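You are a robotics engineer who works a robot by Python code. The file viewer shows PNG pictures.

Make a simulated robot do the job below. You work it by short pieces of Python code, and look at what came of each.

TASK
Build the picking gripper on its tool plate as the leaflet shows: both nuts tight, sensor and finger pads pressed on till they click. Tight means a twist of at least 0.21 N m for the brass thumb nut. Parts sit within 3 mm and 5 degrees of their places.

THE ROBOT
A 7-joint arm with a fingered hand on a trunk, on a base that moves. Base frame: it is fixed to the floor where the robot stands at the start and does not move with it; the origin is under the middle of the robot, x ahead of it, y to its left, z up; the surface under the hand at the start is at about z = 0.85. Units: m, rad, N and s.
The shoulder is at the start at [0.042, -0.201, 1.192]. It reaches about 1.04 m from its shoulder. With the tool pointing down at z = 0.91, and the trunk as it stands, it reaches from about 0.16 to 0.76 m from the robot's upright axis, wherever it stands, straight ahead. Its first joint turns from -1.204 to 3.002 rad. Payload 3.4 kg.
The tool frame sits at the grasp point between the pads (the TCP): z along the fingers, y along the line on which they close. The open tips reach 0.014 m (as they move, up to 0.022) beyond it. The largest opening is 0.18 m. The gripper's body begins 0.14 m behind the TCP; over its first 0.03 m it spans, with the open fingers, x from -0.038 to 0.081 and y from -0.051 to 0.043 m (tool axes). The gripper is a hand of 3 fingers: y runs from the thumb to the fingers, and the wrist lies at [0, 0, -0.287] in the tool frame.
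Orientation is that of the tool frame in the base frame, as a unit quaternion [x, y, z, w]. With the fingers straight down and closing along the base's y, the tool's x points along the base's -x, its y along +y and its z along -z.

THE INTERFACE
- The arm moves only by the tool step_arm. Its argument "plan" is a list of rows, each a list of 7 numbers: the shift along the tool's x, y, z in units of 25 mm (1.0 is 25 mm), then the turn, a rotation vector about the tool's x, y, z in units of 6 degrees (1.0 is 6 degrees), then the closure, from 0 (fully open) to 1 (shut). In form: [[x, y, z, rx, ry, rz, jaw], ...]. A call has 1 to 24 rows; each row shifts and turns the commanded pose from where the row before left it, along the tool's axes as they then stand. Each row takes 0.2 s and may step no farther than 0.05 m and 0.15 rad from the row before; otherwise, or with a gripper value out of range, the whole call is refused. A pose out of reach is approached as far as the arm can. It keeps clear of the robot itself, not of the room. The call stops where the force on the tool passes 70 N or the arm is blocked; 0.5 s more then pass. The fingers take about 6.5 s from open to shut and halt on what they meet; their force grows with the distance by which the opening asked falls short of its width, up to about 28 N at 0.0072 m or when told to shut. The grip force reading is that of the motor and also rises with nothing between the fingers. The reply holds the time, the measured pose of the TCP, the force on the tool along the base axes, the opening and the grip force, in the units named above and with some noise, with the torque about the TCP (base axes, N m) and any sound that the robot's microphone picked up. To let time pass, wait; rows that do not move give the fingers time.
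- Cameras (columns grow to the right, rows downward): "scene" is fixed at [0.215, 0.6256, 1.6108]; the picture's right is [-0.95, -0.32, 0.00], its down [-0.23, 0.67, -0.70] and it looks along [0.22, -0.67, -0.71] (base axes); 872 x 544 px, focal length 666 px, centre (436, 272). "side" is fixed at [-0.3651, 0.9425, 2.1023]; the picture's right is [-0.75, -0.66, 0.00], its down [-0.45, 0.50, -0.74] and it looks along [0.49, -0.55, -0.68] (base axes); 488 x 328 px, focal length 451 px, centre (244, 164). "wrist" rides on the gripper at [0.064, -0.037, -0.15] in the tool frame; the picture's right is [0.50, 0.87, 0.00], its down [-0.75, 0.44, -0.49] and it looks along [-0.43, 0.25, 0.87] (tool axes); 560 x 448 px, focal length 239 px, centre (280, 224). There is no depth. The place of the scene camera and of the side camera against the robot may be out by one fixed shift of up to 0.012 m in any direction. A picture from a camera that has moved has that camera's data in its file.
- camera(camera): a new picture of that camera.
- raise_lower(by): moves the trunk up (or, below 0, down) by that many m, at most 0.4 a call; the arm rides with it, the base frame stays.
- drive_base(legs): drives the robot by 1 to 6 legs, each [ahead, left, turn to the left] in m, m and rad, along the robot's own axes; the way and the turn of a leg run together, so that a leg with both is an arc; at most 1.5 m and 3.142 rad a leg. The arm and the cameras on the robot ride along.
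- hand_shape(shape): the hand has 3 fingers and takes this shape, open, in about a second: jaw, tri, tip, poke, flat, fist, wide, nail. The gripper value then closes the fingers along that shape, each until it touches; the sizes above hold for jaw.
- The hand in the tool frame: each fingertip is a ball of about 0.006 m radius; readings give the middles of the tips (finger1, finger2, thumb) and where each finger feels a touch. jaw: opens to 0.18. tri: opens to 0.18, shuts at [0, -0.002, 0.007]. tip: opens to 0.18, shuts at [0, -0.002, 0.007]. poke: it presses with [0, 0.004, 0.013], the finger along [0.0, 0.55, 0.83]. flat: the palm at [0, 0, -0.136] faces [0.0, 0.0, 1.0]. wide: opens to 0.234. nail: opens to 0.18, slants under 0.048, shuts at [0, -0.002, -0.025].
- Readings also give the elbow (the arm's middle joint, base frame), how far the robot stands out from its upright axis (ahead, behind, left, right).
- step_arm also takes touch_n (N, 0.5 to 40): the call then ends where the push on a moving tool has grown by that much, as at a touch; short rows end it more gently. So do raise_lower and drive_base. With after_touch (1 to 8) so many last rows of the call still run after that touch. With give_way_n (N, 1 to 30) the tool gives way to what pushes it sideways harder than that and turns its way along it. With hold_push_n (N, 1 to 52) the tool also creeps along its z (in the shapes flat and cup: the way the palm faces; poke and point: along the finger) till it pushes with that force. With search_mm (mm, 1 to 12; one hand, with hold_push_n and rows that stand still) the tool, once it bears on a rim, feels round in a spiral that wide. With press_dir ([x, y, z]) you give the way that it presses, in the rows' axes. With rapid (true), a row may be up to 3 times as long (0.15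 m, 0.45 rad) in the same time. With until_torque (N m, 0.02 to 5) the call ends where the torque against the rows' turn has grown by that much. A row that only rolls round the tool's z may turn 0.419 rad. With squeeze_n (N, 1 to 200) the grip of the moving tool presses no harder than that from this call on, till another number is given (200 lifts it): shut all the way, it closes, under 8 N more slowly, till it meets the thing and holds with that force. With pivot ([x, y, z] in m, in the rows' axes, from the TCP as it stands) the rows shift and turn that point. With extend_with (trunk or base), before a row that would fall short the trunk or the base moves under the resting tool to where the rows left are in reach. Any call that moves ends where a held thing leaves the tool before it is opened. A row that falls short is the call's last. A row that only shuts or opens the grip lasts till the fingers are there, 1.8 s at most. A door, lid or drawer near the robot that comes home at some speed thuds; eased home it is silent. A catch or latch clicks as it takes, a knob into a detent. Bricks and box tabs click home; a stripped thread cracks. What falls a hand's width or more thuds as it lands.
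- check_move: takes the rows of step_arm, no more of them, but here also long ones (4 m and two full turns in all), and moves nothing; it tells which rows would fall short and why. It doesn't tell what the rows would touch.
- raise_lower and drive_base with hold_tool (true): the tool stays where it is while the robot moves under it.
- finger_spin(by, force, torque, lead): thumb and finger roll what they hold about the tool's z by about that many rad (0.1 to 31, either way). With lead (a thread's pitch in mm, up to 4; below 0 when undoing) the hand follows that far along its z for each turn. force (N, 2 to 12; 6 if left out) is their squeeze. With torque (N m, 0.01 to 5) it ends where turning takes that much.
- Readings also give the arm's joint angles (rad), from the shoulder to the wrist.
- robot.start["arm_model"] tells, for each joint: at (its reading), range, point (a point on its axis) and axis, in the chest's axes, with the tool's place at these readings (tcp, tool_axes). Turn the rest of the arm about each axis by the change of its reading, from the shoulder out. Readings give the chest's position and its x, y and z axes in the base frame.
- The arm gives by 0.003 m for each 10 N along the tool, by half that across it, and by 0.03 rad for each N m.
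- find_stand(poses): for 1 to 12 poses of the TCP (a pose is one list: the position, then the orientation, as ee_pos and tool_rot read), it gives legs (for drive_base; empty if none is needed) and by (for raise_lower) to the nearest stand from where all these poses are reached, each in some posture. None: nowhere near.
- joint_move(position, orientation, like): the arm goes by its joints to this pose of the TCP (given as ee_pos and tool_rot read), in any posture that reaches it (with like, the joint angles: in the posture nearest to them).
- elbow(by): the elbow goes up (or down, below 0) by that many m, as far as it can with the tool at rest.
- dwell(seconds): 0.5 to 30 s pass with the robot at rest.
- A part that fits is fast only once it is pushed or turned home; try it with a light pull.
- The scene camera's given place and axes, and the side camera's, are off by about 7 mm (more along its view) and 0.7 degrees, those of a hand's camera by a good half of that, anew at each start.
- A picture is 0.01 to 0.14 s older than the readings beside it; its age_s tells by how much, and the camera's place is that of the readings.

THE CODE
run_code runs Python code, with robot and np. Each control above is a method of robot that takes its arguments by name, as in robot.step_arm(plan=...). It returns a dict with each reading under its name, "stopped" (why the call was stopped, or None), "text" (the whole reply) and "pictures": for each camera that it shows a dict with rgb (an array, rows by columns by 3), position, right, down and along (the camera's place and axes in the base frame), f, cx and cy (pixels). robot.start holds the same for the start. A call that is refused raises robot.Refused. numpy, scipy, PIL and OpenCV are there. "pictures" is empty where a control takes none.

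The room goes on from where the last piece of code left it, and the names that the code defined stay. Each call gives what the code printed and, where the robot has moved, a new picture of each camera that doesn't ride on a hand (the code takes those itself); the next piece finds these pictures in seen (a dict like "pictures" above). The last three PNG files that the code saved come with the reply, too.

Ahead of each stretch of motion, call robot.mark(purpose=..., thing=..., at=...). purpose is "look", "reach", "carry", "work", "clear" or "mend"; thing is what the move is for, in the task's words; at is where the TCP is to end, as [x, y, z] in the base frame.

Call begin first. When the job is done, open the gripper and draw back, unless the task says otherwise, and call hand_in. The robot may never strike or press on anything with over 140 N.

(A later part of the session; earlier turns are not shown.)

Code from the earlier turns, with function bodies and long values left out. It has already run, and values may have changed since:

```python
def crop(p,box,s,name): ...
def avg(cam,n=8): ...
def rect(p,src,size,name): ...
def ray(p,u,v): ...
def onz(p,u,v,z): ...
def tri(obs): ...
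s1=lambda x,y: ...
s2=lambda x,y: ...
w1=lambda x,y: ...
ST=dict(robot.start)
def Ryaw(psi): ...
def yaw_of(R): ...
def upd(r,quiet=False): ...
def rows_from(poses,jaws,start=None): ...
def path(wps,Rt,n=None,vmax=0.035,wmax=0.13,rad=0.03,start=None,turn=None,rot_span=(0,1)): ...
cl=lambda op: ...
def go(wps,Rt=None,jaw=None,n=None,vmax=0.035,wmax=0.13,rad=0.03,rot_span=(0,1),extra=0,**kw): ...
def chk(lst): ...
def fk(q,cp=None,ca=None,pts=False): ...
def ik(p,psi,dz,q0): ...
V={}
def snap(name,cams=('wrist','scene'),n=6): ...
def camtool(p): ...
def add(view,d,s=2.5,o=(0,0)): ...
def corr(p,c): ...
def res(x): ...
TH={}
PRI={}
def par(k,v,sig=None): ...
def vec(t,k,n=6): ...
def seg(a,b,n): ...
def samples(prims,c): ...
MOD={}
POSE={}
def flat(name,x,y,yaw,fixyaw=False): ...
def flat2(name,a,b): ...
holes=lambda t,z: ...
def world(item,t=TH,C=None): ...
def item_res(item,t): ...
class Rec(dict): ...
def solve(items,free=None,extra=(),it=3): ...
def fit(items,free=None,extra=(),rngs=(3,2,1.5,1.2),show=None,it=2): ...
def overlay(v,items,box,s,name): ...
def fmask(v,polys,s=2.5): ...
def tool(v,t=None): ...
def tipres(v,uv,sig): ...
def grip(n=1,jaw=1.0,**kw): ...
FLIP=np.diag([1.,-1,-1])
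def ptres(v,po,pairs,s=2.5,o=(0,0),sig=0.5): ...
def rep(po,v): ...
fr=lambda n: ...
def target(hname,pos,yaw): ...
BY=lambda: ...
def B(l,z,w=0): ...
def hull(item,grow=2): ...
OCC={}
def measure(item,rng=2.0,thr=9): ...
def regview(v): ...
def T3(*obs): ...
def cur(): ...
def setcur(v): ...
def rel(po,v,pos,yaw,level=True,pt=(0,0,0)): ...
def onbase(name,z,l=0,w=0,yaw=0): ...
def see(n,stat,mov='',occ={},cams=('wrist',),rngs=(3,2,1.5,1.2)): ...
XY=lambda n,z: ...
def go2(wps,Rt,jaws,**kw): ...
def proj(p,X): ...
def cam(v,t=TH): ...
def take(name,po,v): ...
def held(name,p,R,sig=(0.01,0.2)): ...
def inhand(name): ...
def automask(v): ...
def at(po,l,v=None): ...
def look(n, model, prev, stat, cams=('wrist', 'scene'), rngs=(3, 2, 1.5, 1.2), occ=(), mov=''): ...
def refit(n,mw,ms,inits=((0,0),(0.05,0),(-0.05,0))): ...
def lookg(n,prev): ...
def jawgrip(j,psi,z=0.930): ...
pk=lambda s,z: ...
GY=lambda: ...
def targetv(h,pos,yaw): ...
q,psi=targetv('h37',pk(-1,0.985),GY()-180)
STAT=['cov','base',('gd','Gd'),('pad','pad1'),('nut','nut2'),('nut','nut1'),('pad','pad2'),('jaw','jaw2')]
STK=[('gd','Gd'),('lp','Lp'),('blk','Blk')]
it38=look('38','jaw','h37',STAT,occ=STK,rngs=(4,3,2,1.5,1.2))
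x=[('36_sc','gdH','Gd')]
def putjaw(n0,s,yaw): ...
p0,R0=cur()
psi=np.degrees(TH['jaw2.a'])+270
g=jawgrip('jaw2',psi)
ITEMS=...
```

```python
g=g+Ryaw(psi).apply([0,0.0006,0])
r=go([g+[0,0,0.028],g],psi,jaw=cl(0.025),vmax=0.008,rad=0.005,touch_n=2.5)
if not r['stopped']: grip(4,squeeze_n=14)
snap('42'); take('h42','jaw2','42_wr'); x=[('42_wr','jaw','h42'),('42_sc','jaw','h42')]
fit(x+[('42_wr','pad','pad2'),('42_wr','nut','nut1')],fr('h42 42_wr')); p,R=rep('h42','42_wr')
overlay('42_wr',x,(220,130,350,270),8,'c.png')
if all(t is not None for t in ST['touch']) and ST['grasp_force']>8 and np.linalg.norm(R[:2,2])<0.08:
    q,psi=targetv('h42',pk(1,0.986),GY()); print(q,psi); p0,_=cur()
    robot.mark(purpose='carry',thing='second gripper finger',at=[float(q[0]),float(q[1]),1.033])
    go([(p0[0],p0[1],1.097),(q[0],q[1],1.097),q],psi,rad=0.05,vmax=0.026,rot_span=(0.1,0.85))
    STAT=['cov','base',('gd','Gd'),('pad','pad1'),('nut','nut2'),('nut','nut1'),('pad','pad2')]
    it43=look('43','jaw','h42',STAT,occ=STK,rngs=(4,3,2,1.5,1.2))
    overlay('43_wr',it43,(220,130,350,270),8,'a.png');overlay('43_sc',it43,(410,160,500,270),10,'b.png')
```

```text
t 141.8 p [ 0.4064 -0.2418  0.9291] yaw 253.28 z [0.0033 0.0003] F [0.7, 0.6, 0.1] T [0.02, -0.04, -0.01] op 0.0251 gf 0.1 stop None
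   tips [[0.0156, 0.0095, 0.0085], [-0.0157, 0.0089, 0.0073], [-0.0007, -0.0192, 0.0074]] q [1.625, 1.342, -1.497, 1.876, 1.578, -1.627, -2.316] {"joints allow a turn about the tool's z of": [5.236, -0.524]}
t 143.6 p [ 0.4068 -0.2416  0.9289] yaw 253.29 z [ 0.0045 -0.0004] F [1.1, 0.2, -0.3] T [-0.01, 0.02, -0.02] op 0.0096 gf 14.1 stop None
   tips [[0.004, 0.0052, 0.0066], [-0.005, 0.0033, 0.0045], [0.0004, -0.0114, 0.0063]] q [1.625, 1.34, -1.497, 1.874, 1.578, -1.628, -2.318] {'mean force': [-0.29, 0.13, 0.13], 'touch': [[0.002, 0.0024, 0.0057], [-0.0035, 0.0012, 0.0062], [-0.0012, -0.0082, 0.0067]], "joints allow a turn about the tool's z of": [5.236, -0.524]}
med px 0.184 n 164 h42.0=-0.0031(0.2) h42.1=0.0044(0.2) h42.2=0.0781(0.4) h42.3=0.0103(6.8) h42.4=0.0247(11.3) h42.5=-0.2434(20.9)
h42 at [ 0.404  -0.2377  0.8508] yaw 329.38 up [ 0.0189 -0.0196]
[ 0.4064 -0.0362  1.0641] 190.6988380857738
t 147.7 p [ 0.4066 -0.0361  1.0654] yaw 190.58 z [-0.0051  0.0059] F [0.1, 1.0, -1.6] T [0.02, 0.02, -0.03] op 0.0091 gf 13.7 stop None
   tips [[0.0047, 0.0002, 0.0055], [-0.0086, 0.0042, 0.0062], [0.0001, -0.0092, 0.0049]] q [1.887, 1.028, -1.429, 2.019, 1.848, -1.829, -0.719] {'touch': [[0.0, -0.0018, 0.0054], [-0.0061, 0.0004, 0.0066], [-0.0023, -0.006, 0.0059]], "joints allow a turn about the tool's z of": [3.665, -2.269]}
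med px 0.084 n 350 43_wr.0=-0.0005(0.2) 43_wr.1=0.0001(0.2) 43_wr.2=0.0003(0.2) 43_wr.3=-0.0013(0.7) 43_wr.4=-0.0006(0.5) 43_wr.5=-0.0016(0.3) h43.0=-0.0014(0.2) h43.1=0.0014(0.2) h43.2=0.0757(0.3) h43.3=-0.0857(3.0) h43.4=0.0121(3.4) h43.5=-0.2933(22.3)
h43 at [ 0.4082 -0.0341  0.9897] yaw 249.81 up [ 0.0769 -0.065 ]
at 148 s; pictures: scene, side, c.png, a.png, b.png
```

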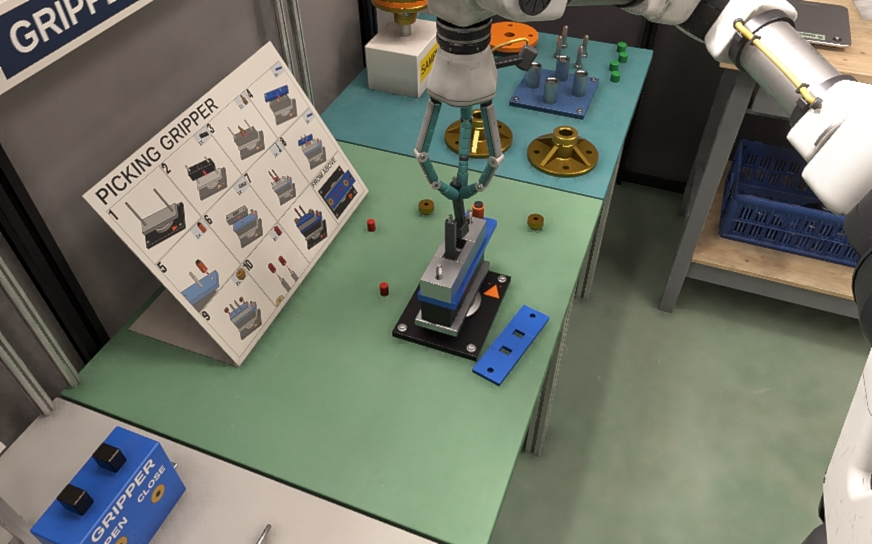

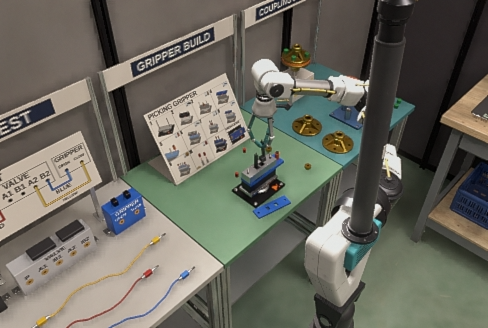

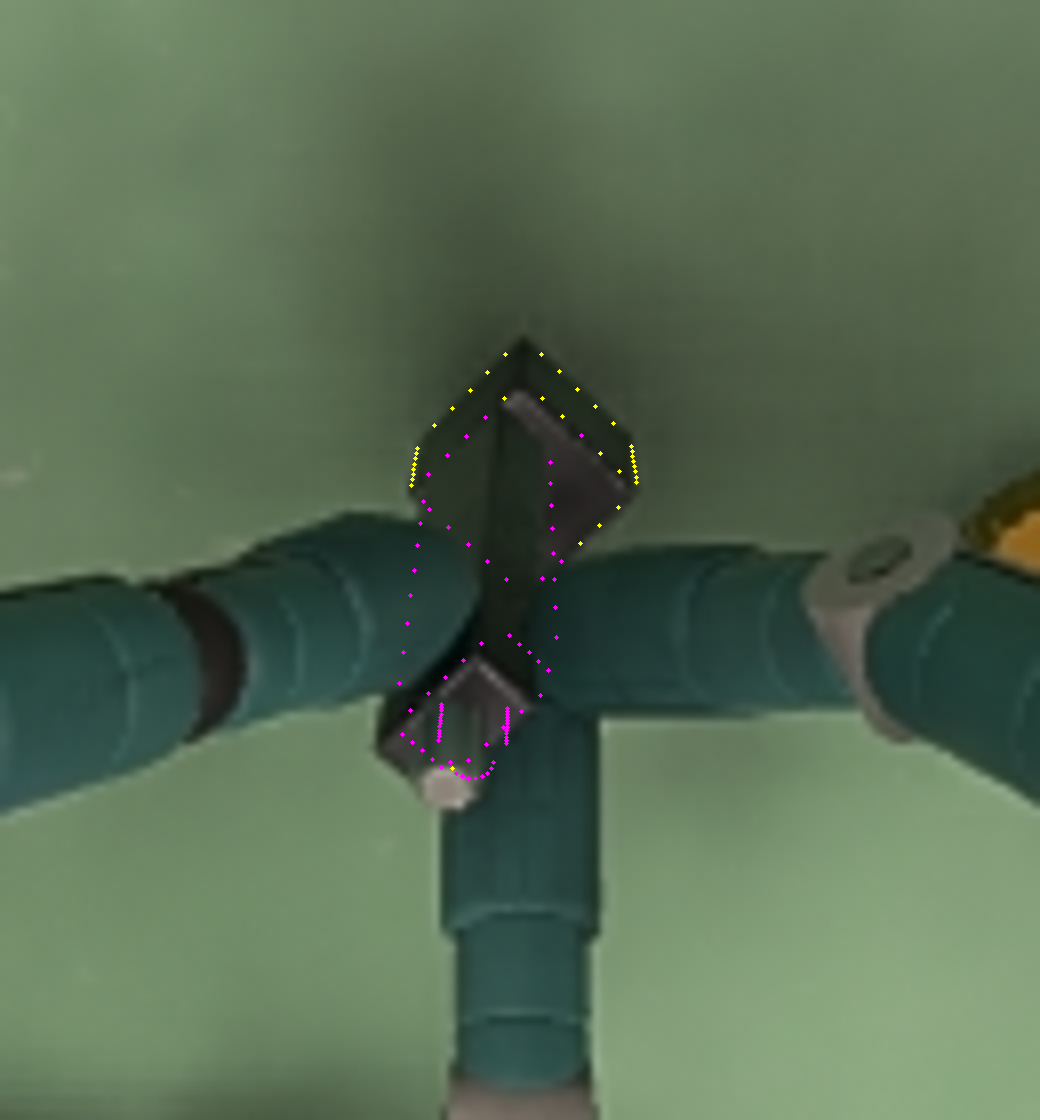

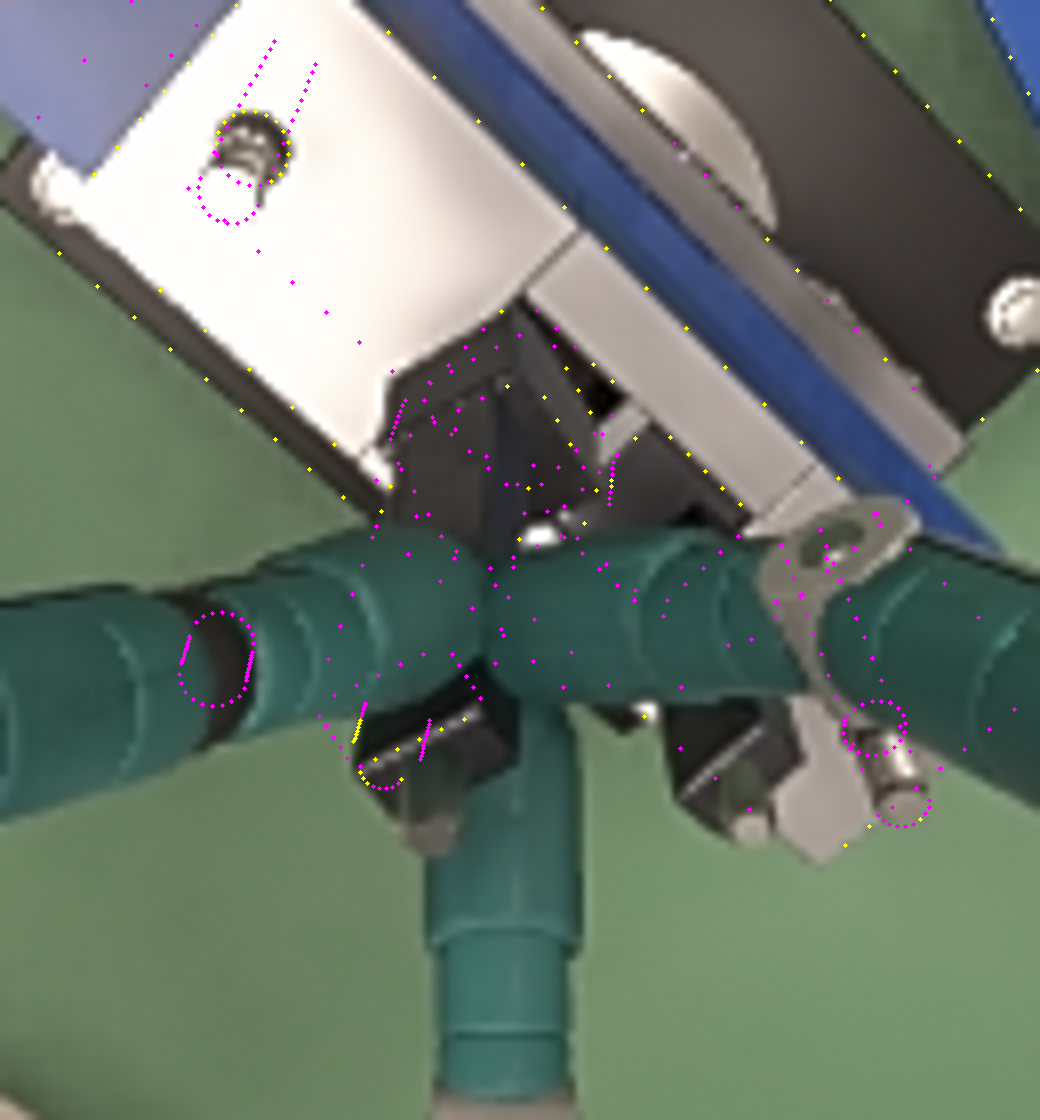

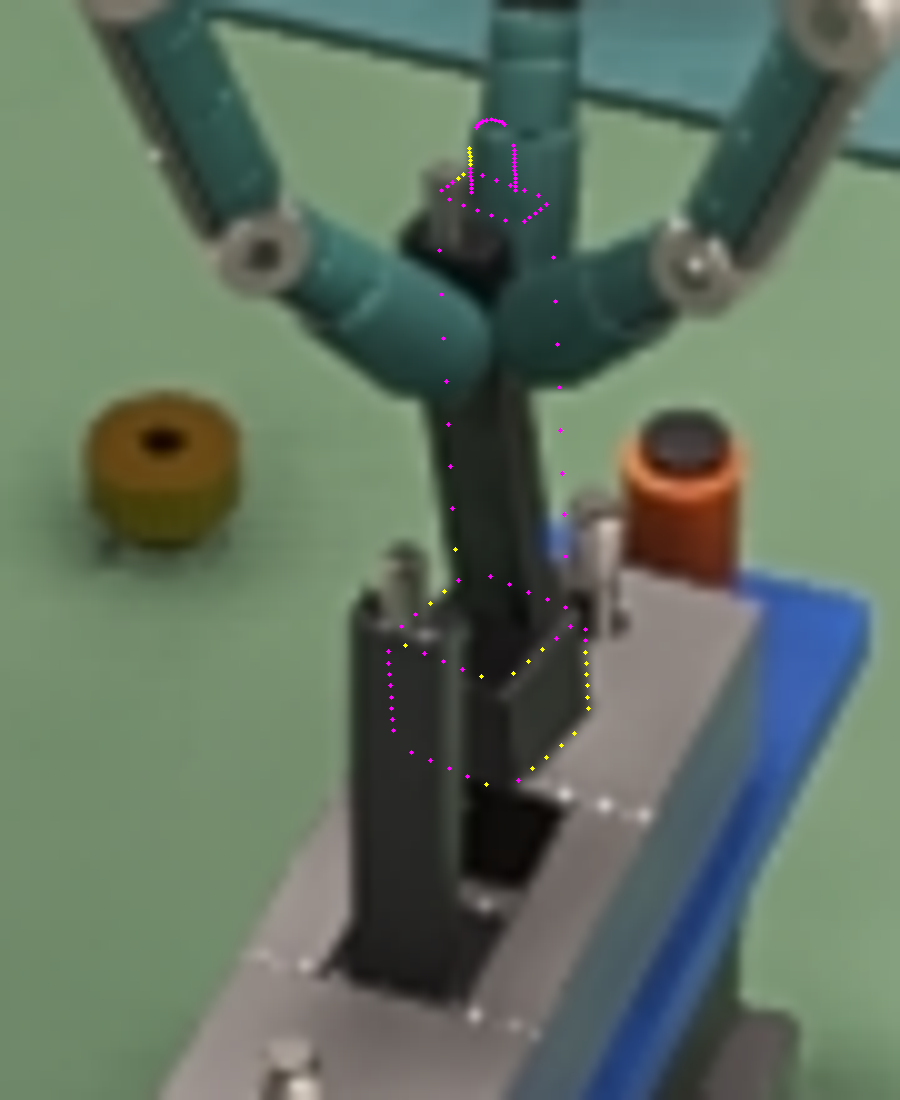

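```python
a_,b_,h_,H_,w_,x0_=[TH[k] for k in('j_a','j_b','j_h','j_H','j_w','j_x0')]; peg=(TH['j_px'],0,TH['j_P'])
held('h43',*inhand('h43'),sig=(0.02,0.5))
e1=ptres('43_wr','h43',[(peg,(430,836)),((a_,w_,H_),(358,768)),((a_,-w_,H_),(485,706)),((x0_,-w_,H_),(519,757)),((a_,b_,0),(388,380)),((a_,-b_,0),(512,308)),((a_,-b_,h_),(518,358)),((-a_,-b_,h_),(600,480))],8,(220,130),0.6)
e2=ptres('43_sc','h43',[(peg,(440,172)),((-a_,-b_,h_),(508,692)),((a_,-b_,h_),(583,622)),((a_,-b_,0),(590,712)),((-a_,-b_,0),(517,783))],10,(410,160),0.6)
solve([],fr('h43'),[e1,e2],8); rep('h43','43_wr'); print(e1(TH),e2(TH))
onbase('J1',0.1035,l=-0.01265,yaw=180); PRI['J1.a']=(np.pi,0.05)
x=[('43_wr','jaw','h43'),('43_sc','jaw','h43')]; OCC[x[1]]=[('43_sc','jawU','J1')]
fit(x,fr('h43'),extra=[e1,e2],rngs=(1.2,1.0)); rep('h43','43_wr'); print(inhand('h43'))
y=[('41_sc','jawU','J1'),('43_wr','jawU','J1')]; fit(y,fr('J1'),rngs=(2,1.2,1.0))
overlay('43_wr',x+y,(220,130,350,270),8,'a.png');overlay('43_sc',x,(410,160,500,270),10,'b.png')
tp,tR=tool('43_wr',TH)
J=T3(('43_wr',(220+833/8,130+545/8)),('43_sc',(410+69.5,160+26.5))); print('f1 joint in tool',tR.T@(J-tp))
o,d=ray(cam('43_sc'),410+26.0,160+25.3); Jb=o+d*(J[2]-o[2])/d[2]; print('f2 joint',tR.T@(Jb-tp))
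q,Q=rel('h43','43_wr',pk(1,0.954),GY()); print(q,yaw_of(Q),Q.as_matrix()[:,2])
pj,Rj=POSE['J1'](TH,None)
pts=np.array([(x_,y_,z_) for x_ in(x0_,a_) for y_ in np.linspace(-w_,w_,5) for z_ in np.linspace(0.05,H_,10)]+[(0.006+0.003*np.cos(t),0.003*np.sin(t),z_) for t in np.arange(8)*.785 for z_ in(0.088,0.094)])@Rj.T+pj
tip=np.array(ST['fingertips'][1]); jt=tR.T@(Jb-tp)
A=np.array([tip+(jt-tip)*s for s in np.linspace(0,1,20)]); A=Q.apply(A)+q
print('least distance f2 axis to first finger',np.linalg.norm(A[:,None]-pts[None],axis=2).min())
```

```text
h43 at [ 0.4079 -0.0375  0.9871] yaw 254.15 up [0.1103 0.0597]
[ 0.6651  0.4899 -0.7993  0.146  -1.1452 -0.7126  0.8859  0.1342 -0.4179 -0.2563  0.5478 -1.5802 -0.9658  1.3843  0.0183  1.9384] [ 1.1736  0.0753 -0.2576  1.2994 -0.1281 -1.4155  0.8592 -0.2339  0.6008  2.2817]
med px 0.126 n 114 h43.0=-0.0005(0.1) h43.1=-0.0017(0.1) h43.2=0.0784(0.2) h43.3=0.0006(1.6) h43.4=-0.1267(1.8) h43.5=0.0641(12.4)
h43 at [ 0.4079 -0.0372  0.987 ] yaw 254.16 up [0.1154 0.0556]
(array([-0.0005, -0.0017,  0.0784]), array([[ 0.4431, -0.8883, -0.121 ],
       [-0.8919, -0.4504,  0.04  ],
       [-0.09  ,  0.0902, -0.9918]]))
med px 0.238 n 74 J1.a=3.1585(29.6) J1.l=-0.0126(0.1) J1.w=-0.0003(0.2) J1.z=0.1036(0.2)
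[ 0.3786 -0.0301  1.08  ] [array([-2.6,  3.4]), array([2. , 0.7])]
f1 joint in tool [ 0.0272  0.0112 -0.0145]
f2 joint [-0.0308  0.0147 -0.0146]
[ 0.4001 -0.0367  1.0317] 203.30700433823517 [ 0.0951  0.0848 -0.9918]
least distance f2 axis to first finger 0.0132928516436522
at 148 s; pictures: a.png, b.png
```

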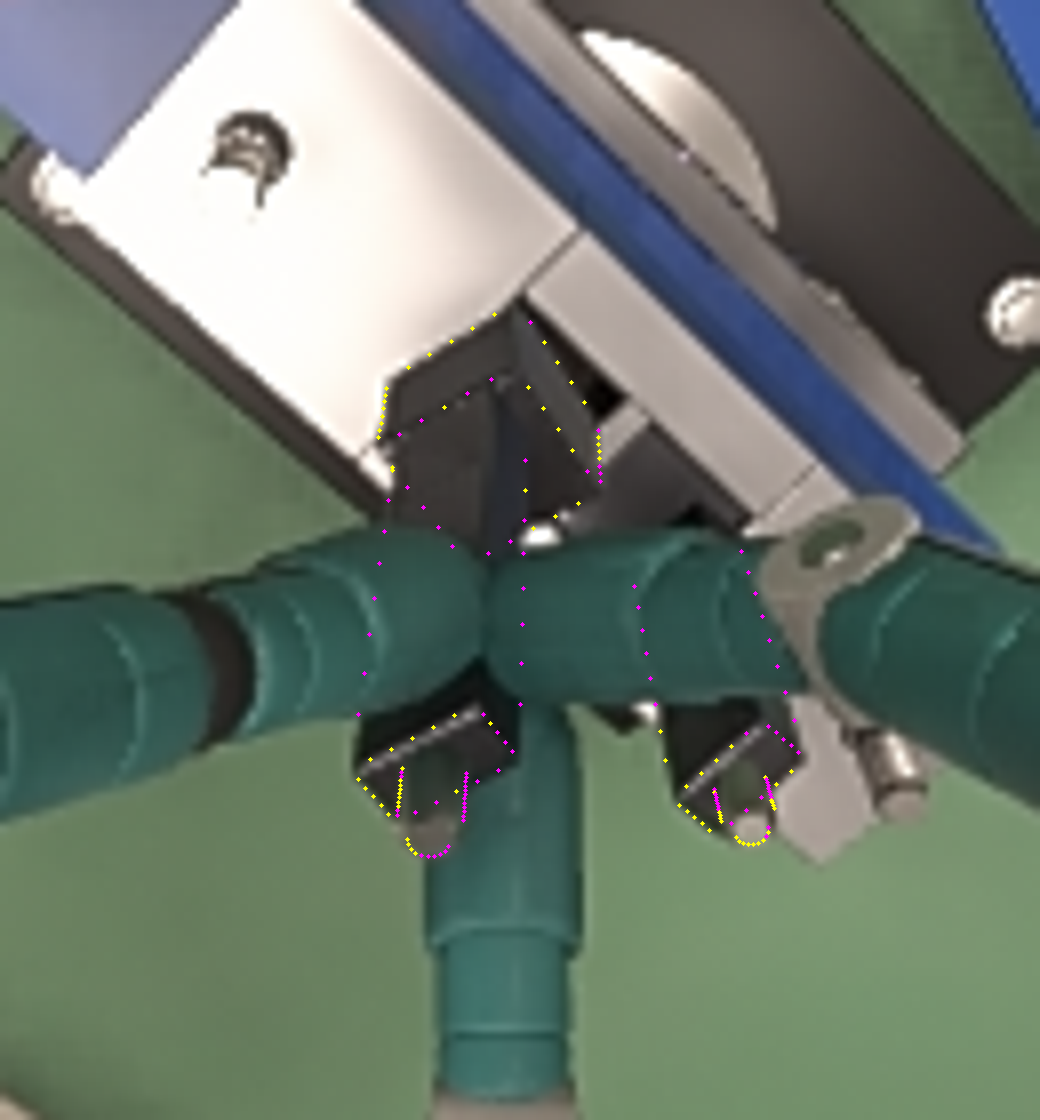

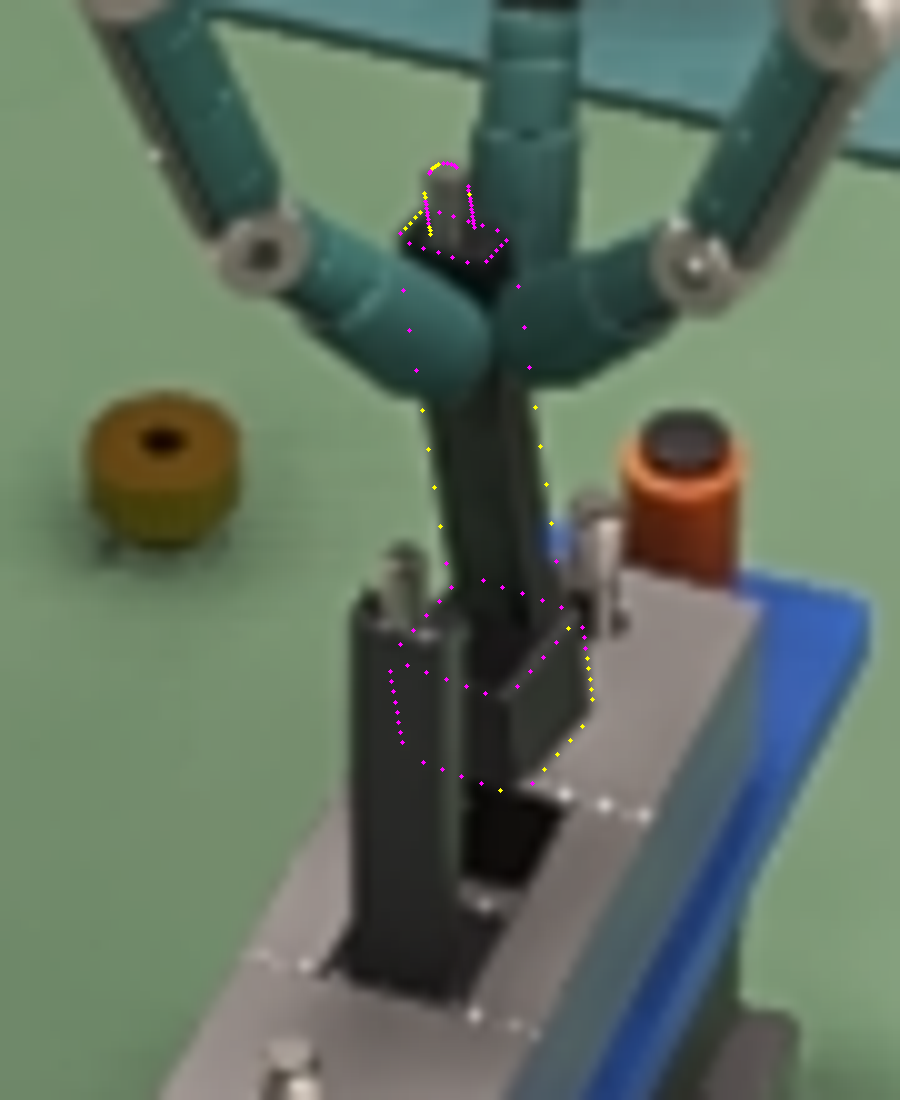

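```python
q,Q=rel('h43','43_wr',pk(1,0.979),GY())
go([q],Q,vmax=0.005,wmax=0.06)
STAT=['cov','base',('gd','Gd'),('pad','pad1'),('nut','nut2'),('nut','nut1'),('pad','pad2')]; STK=[('jawU','J1'),('gd','Gd'),('lp','Lp'),('blk','Blk')]
OCC[('44_sc','jaw','h44')]=[('44_sc','jawU','J1')]
it44=look('44','jaw','h43',STAT,occ=STK,rngs=(1.5,1.2,1.0)); print('want',pk(1,0.978),GY())
overlay('44_wr',it44,(220,130,350,270),8,'a.png');overlay('44_sc',it44,(410,160,500,270),10,'b.png')
```

```text
t 149.9 p [ 0.3982 -0.0374  1.0557] yaw 203.19 z [0.0916 0.0814] F [-0.7, -0.5, -0.9] T [0.0, 0.0, 0.03] op 0.0091 gf 14.3 stop None
   tips [[0.0031, 0.0007, 0.0064], [-0.0078, 0.0039, 0.0058], [0.0001, -0.0092, 0.0049]] q [1.862, 1.141, -1.414, 2.138, 1.806, -1.705, -0.949] {'touch': [[0.0001, -0.0001, 0.0055], [-0.007, 0.0005, 0.0061], [-0.0017, -0.0062, 0.0058]], "joints allow a turn about the tool's z of": [4.014, -1.92]}
med px 0.125 n 423 44_wr.0=-0.0003(0.2) 44_wr.1=0.0007(0.2) 44_wr.2=0.0009(0.1) 44_wr.3=-0.0017(0.6) 44_wr.4=-0.0004(0.4) 44_wr.5=-0.0018(0.3) h44.0=-0.0005(0.2) h44.1=-0.0014(0.2) h44.2=0.0785(0.4) h44.3=-0.0010(2.8) h44.4=0.0005(3.9) h44.5=-0.0164(20.2)
h44 at [ 0.4075 -0.0318  0.9778] yaw 265.76 up [0.0042 0.0032]
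want [ 0.4087 -0.0314  0.978 ] 266.7950406756352
at 150 s; pictures: scene, side, a.png, b.png
```

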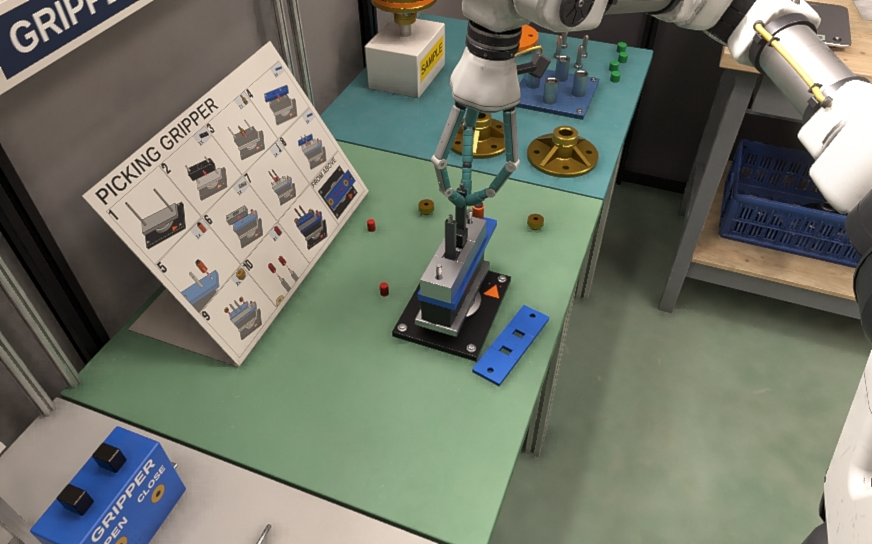

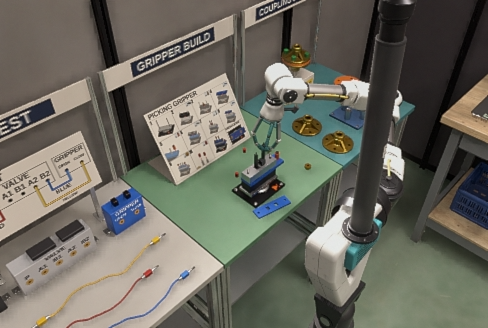

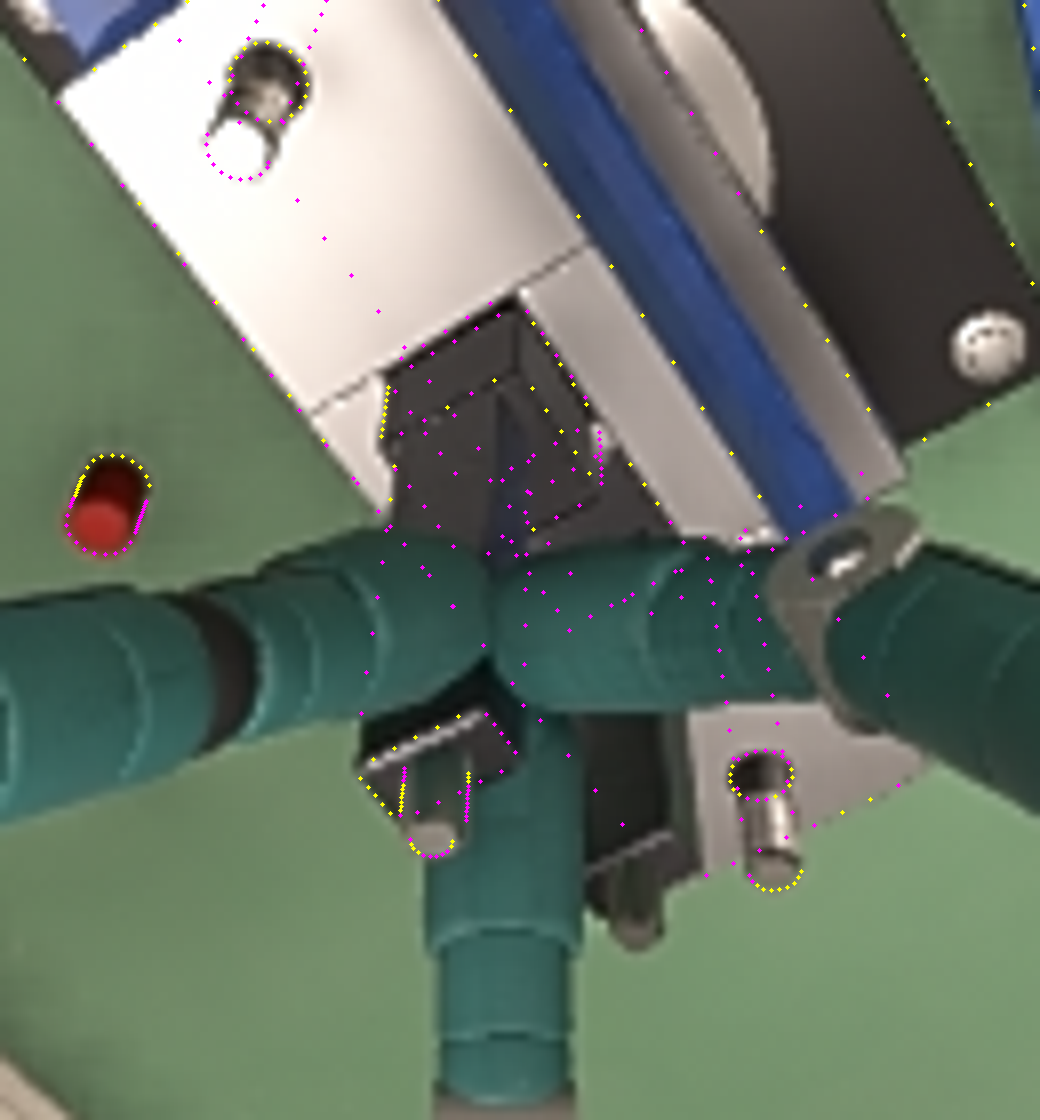

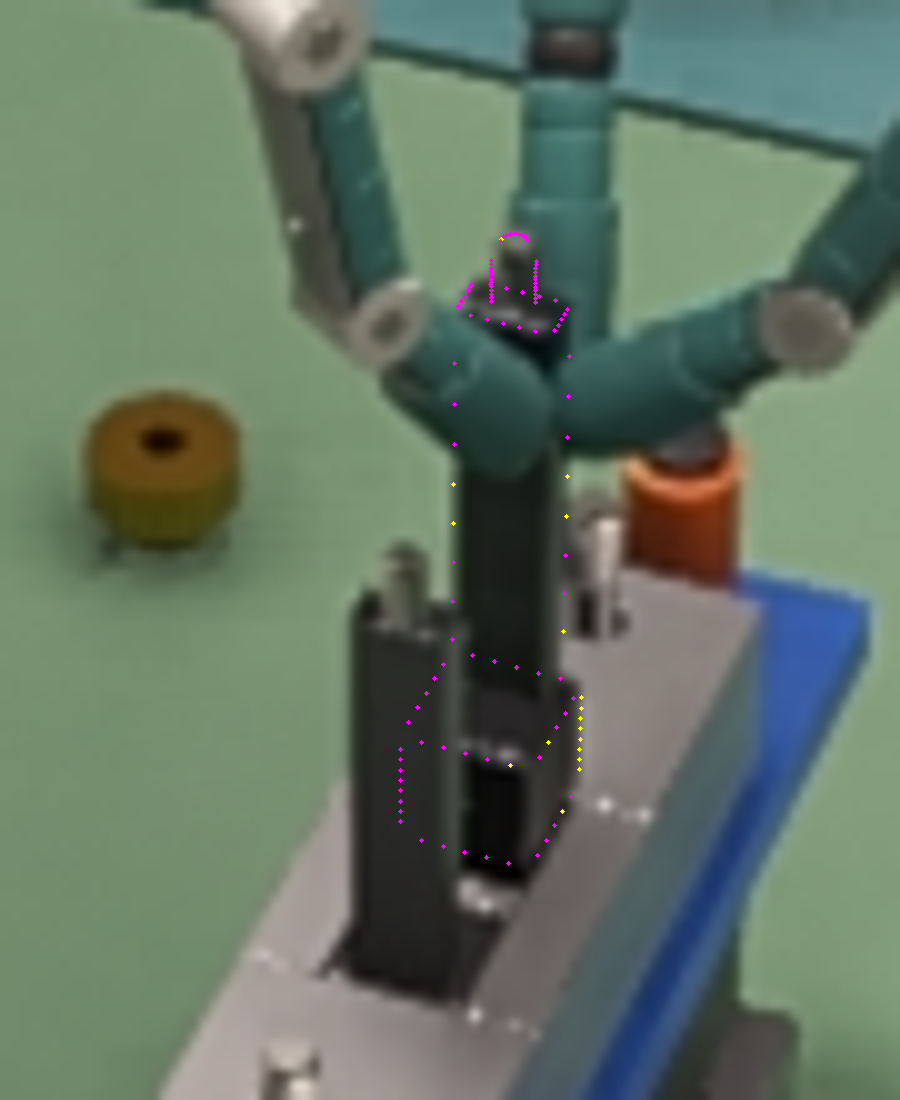

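```python
q,Q=rel('h44','44_wr',pk(1,0.977),GY()-0.3,level=False)
go([q,q-[0,0,0.026]],Q,vmax=0.003,rad=0.0005,touch_n=2.5,rot_span=(0,0.1))
OCC[('45_sc','jawU','h45')]=[('45_sc','jawU','J1')]
it45=look('45','jawU','h44',STAT,occ=STK,rngs=(1.5,1.2,1.0))
overlay('45_wr',it45,(220,130,350,270),8,'a.png');overlay('45_sc',it45,(410,160,500,270),10,'b.png')
```

```text
t 151.6 p [ 0.4007 -0.037   1.0521] yaw 204.06 z [0.0955 0.0856] F [0.2, -0.2, -0.5] T [-0.03, 0.03, -0.03] op 0.0087 gf 13.8 stop stopped in row 6: the force on the tool changed by as much as was asked; the commanded pose now lies on the row's line, as far along as the tool got
   tips [[0.0029, 0.0021, 0.0058], [-0.0078, 0.0039, 0.0058], [-0.0003, -0.0094, 0.0059]] q [1.85, 1.143, -1.412, 2.136, 1.798, -1.695, -0.969] {'touch': [[0.0002, -0.0003, 0.0057], [-0.0067, 0.0013, 0.0063], [-0.0017, -0.0062, 0.0057]], "joints allow a turn about the tool's z of": [4.014, -1.92], 'stopped in row 6': "the force on the tool changed by as much as was asked; the commanded pose now lies on the row's line, as far along as the tool got"}
med px 0.123 n 379 45_wr.0=0.0008(0.2) 45_wr.1=0.0006(0.2) 45_wr.2=0.0006(0.1) 45_wr.3=-0.0004(0.6) 45_wr.4=0.0006(0.4) 45_wr.5=0.0005(0.3) h45.0=-0.0024(0.6) h45.1=-0.0014(0.6) h45.2=0.0782(0.4) h45.3=0.0221(5.5) h45.4=0.0124(9.4) h45.5=-0.0320(38.0)
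h45 at [ 0.4114 -0.0306  0.9745] yaw 264.80 up [-0.0226 -0.0112]
at 152 s; pictures: scene, side, a.png, b.png
```

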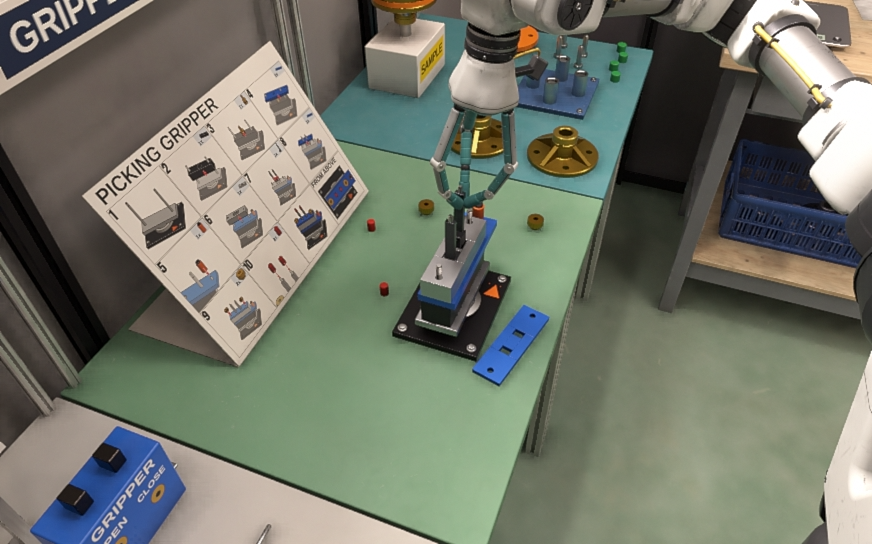

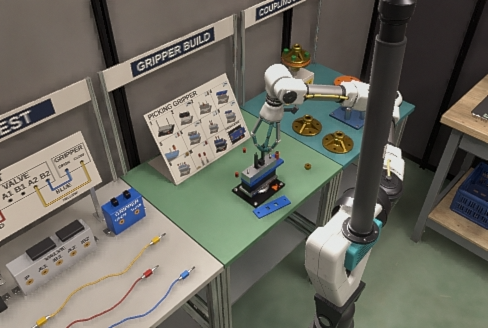

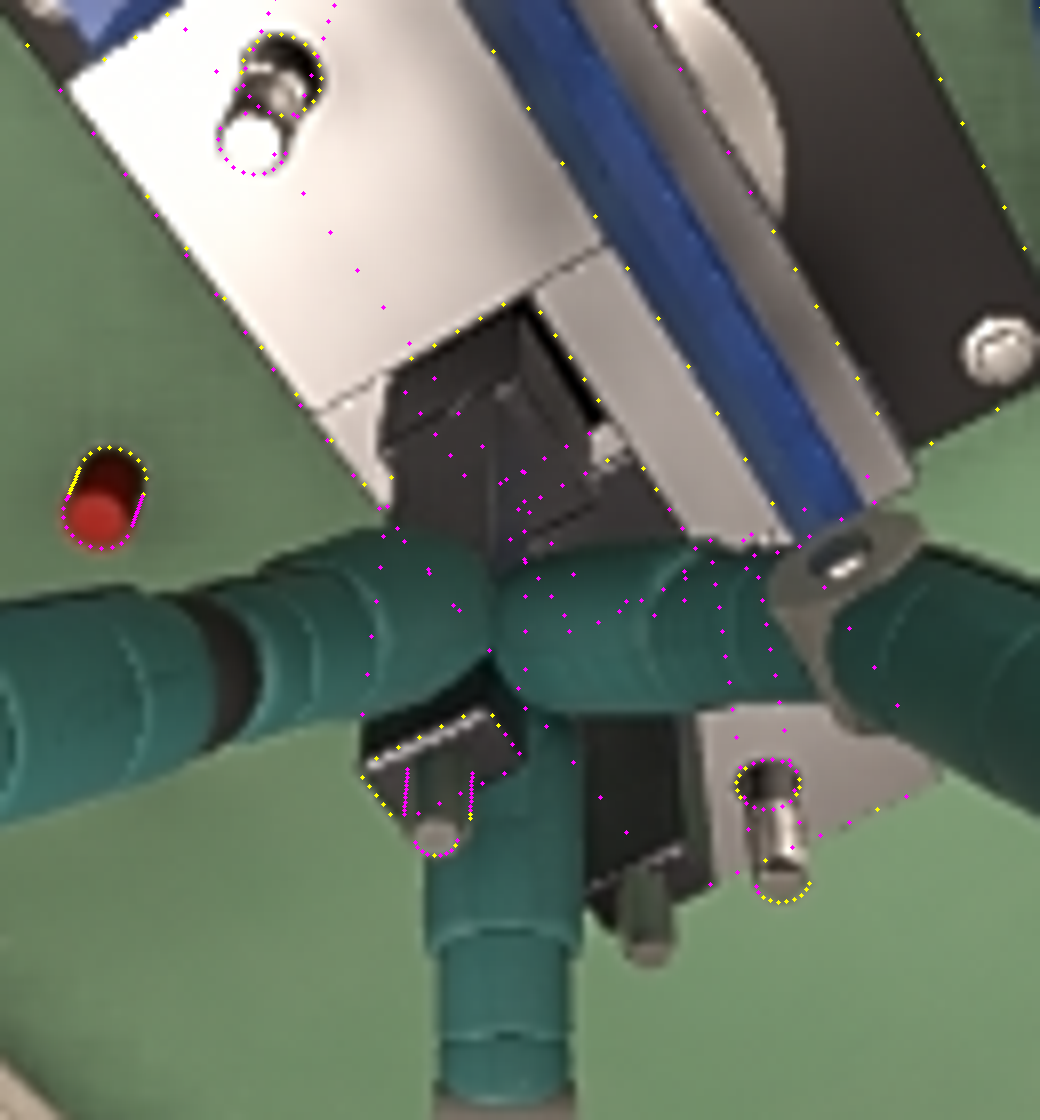

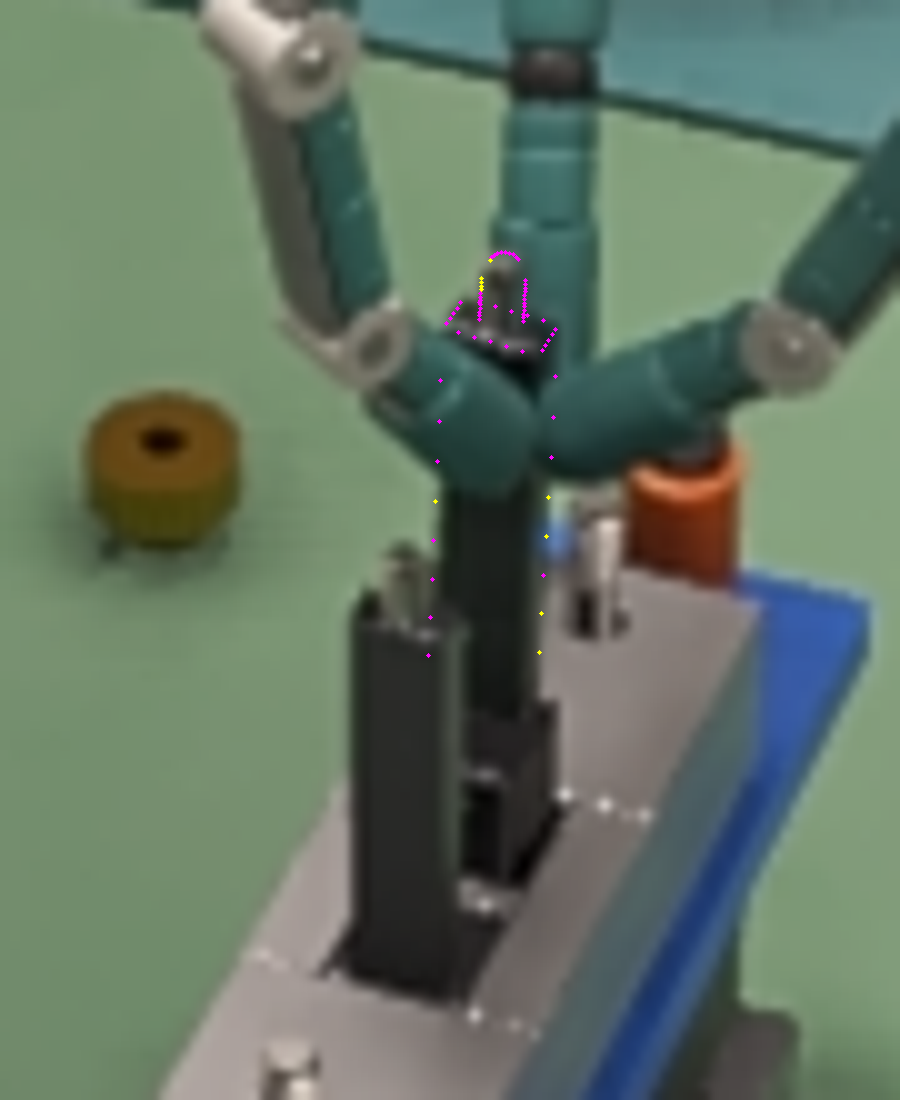

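```python
held('h45',*inhand('h44')); x=[('45_wr','jaw','h45'),('45_sc','jaw','h45')]; OCC[x[1]]=[('45_sc','jawU','J1')]
fit(x,fr('h45'),rngs=(1.2,1.0,1.0)); p,R=rep('h45','45_wr'); print('want',pk(1,0.978),GY())
q,Q=rel('h45','45_wr',pk(1,0.9758),GY(),level=False); p0,R0=cur()
robot.mark(purpose='mend',thing='second gripper finger',at=q.tolist())
go([p0+[0,0,0.002],q+[0,0,0.0015],q],None,vmax=0.002,rad=0.0005)
OCC[('46_sc','jaw','h46')]=[('46_sc','jawU','J1')]
it46=look('46','jaw','h45',STAT,occ=STK,rngs=(1.2,1.0,1.0))
overlay('46_wr',it46,(220,130,350,270),8,'a.png');overlay('46_sc',it46,(410,160,500,270),10,'b.png')
```

```text
med px 0.225 n 63 h45.0=-0.0012(0.1) h45.1=-0.0021(0.1) h45.2=0.0794(0.4) h45.3=0.0082(2.8) h45.4=-0.0090(2.8) h45.5=-0.0354(17.9)
h45 at [ 0.4106 -0.0316  0.9731] yaw 264.60 up [-0.0072  0.0091]
want [ 0.4087 -0.0314  0.978 ] 266.7950406756352
t 153.2 p [ 0.3987 -0.0356  1.0551] yaw 204.06 z [0.0956 0.0854] F [-0.4, -0.3, -1.6] T [0.01, -0.01, 0.02] op 0.0097 gf 14.2 stop None
   tips [[0.0029, 0.0021, 0.0058], [-0.0083, 0.0025, 0.0061], [-0.0004, -0.0084, 0.0047]] q [1.855, 1.143, -1.408, 2.142, 1.805, -1.702, -0.962] {'touch': [[-0.0007, 0.0004, 0.0061], [-0.0071, 0.001, 0.0057], [-0.0014, -0.0058, 0.0059]], "joints allow a turn about the tool's z of": [4.014, -1.92]}
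med px 0.126 n 415 46_wr.0=-0.0004(0.2) 46_wr.1=-0.0003(0.2) 46_wr.2=0.0007(0.1) 46_wr.3=-0.0010(0.6) 46_wr.4=0.0005(0.4) 46_wr.5=0.0004(0.3) h46.0=-0.0016(0.1) h46.1=-0.0021(0.1) h46.2=0.0782(0.4) h46.3=0.0116(2.5) h46.4=0.0088(2.4) h46.5=0.0095(16.1)
h46 at [ 0.4089 -0.0304  0.9774] yaw 265.13 up [-0.0201  0.0012]
at 153 s; pictures: scene, side, a.png, b.png
```

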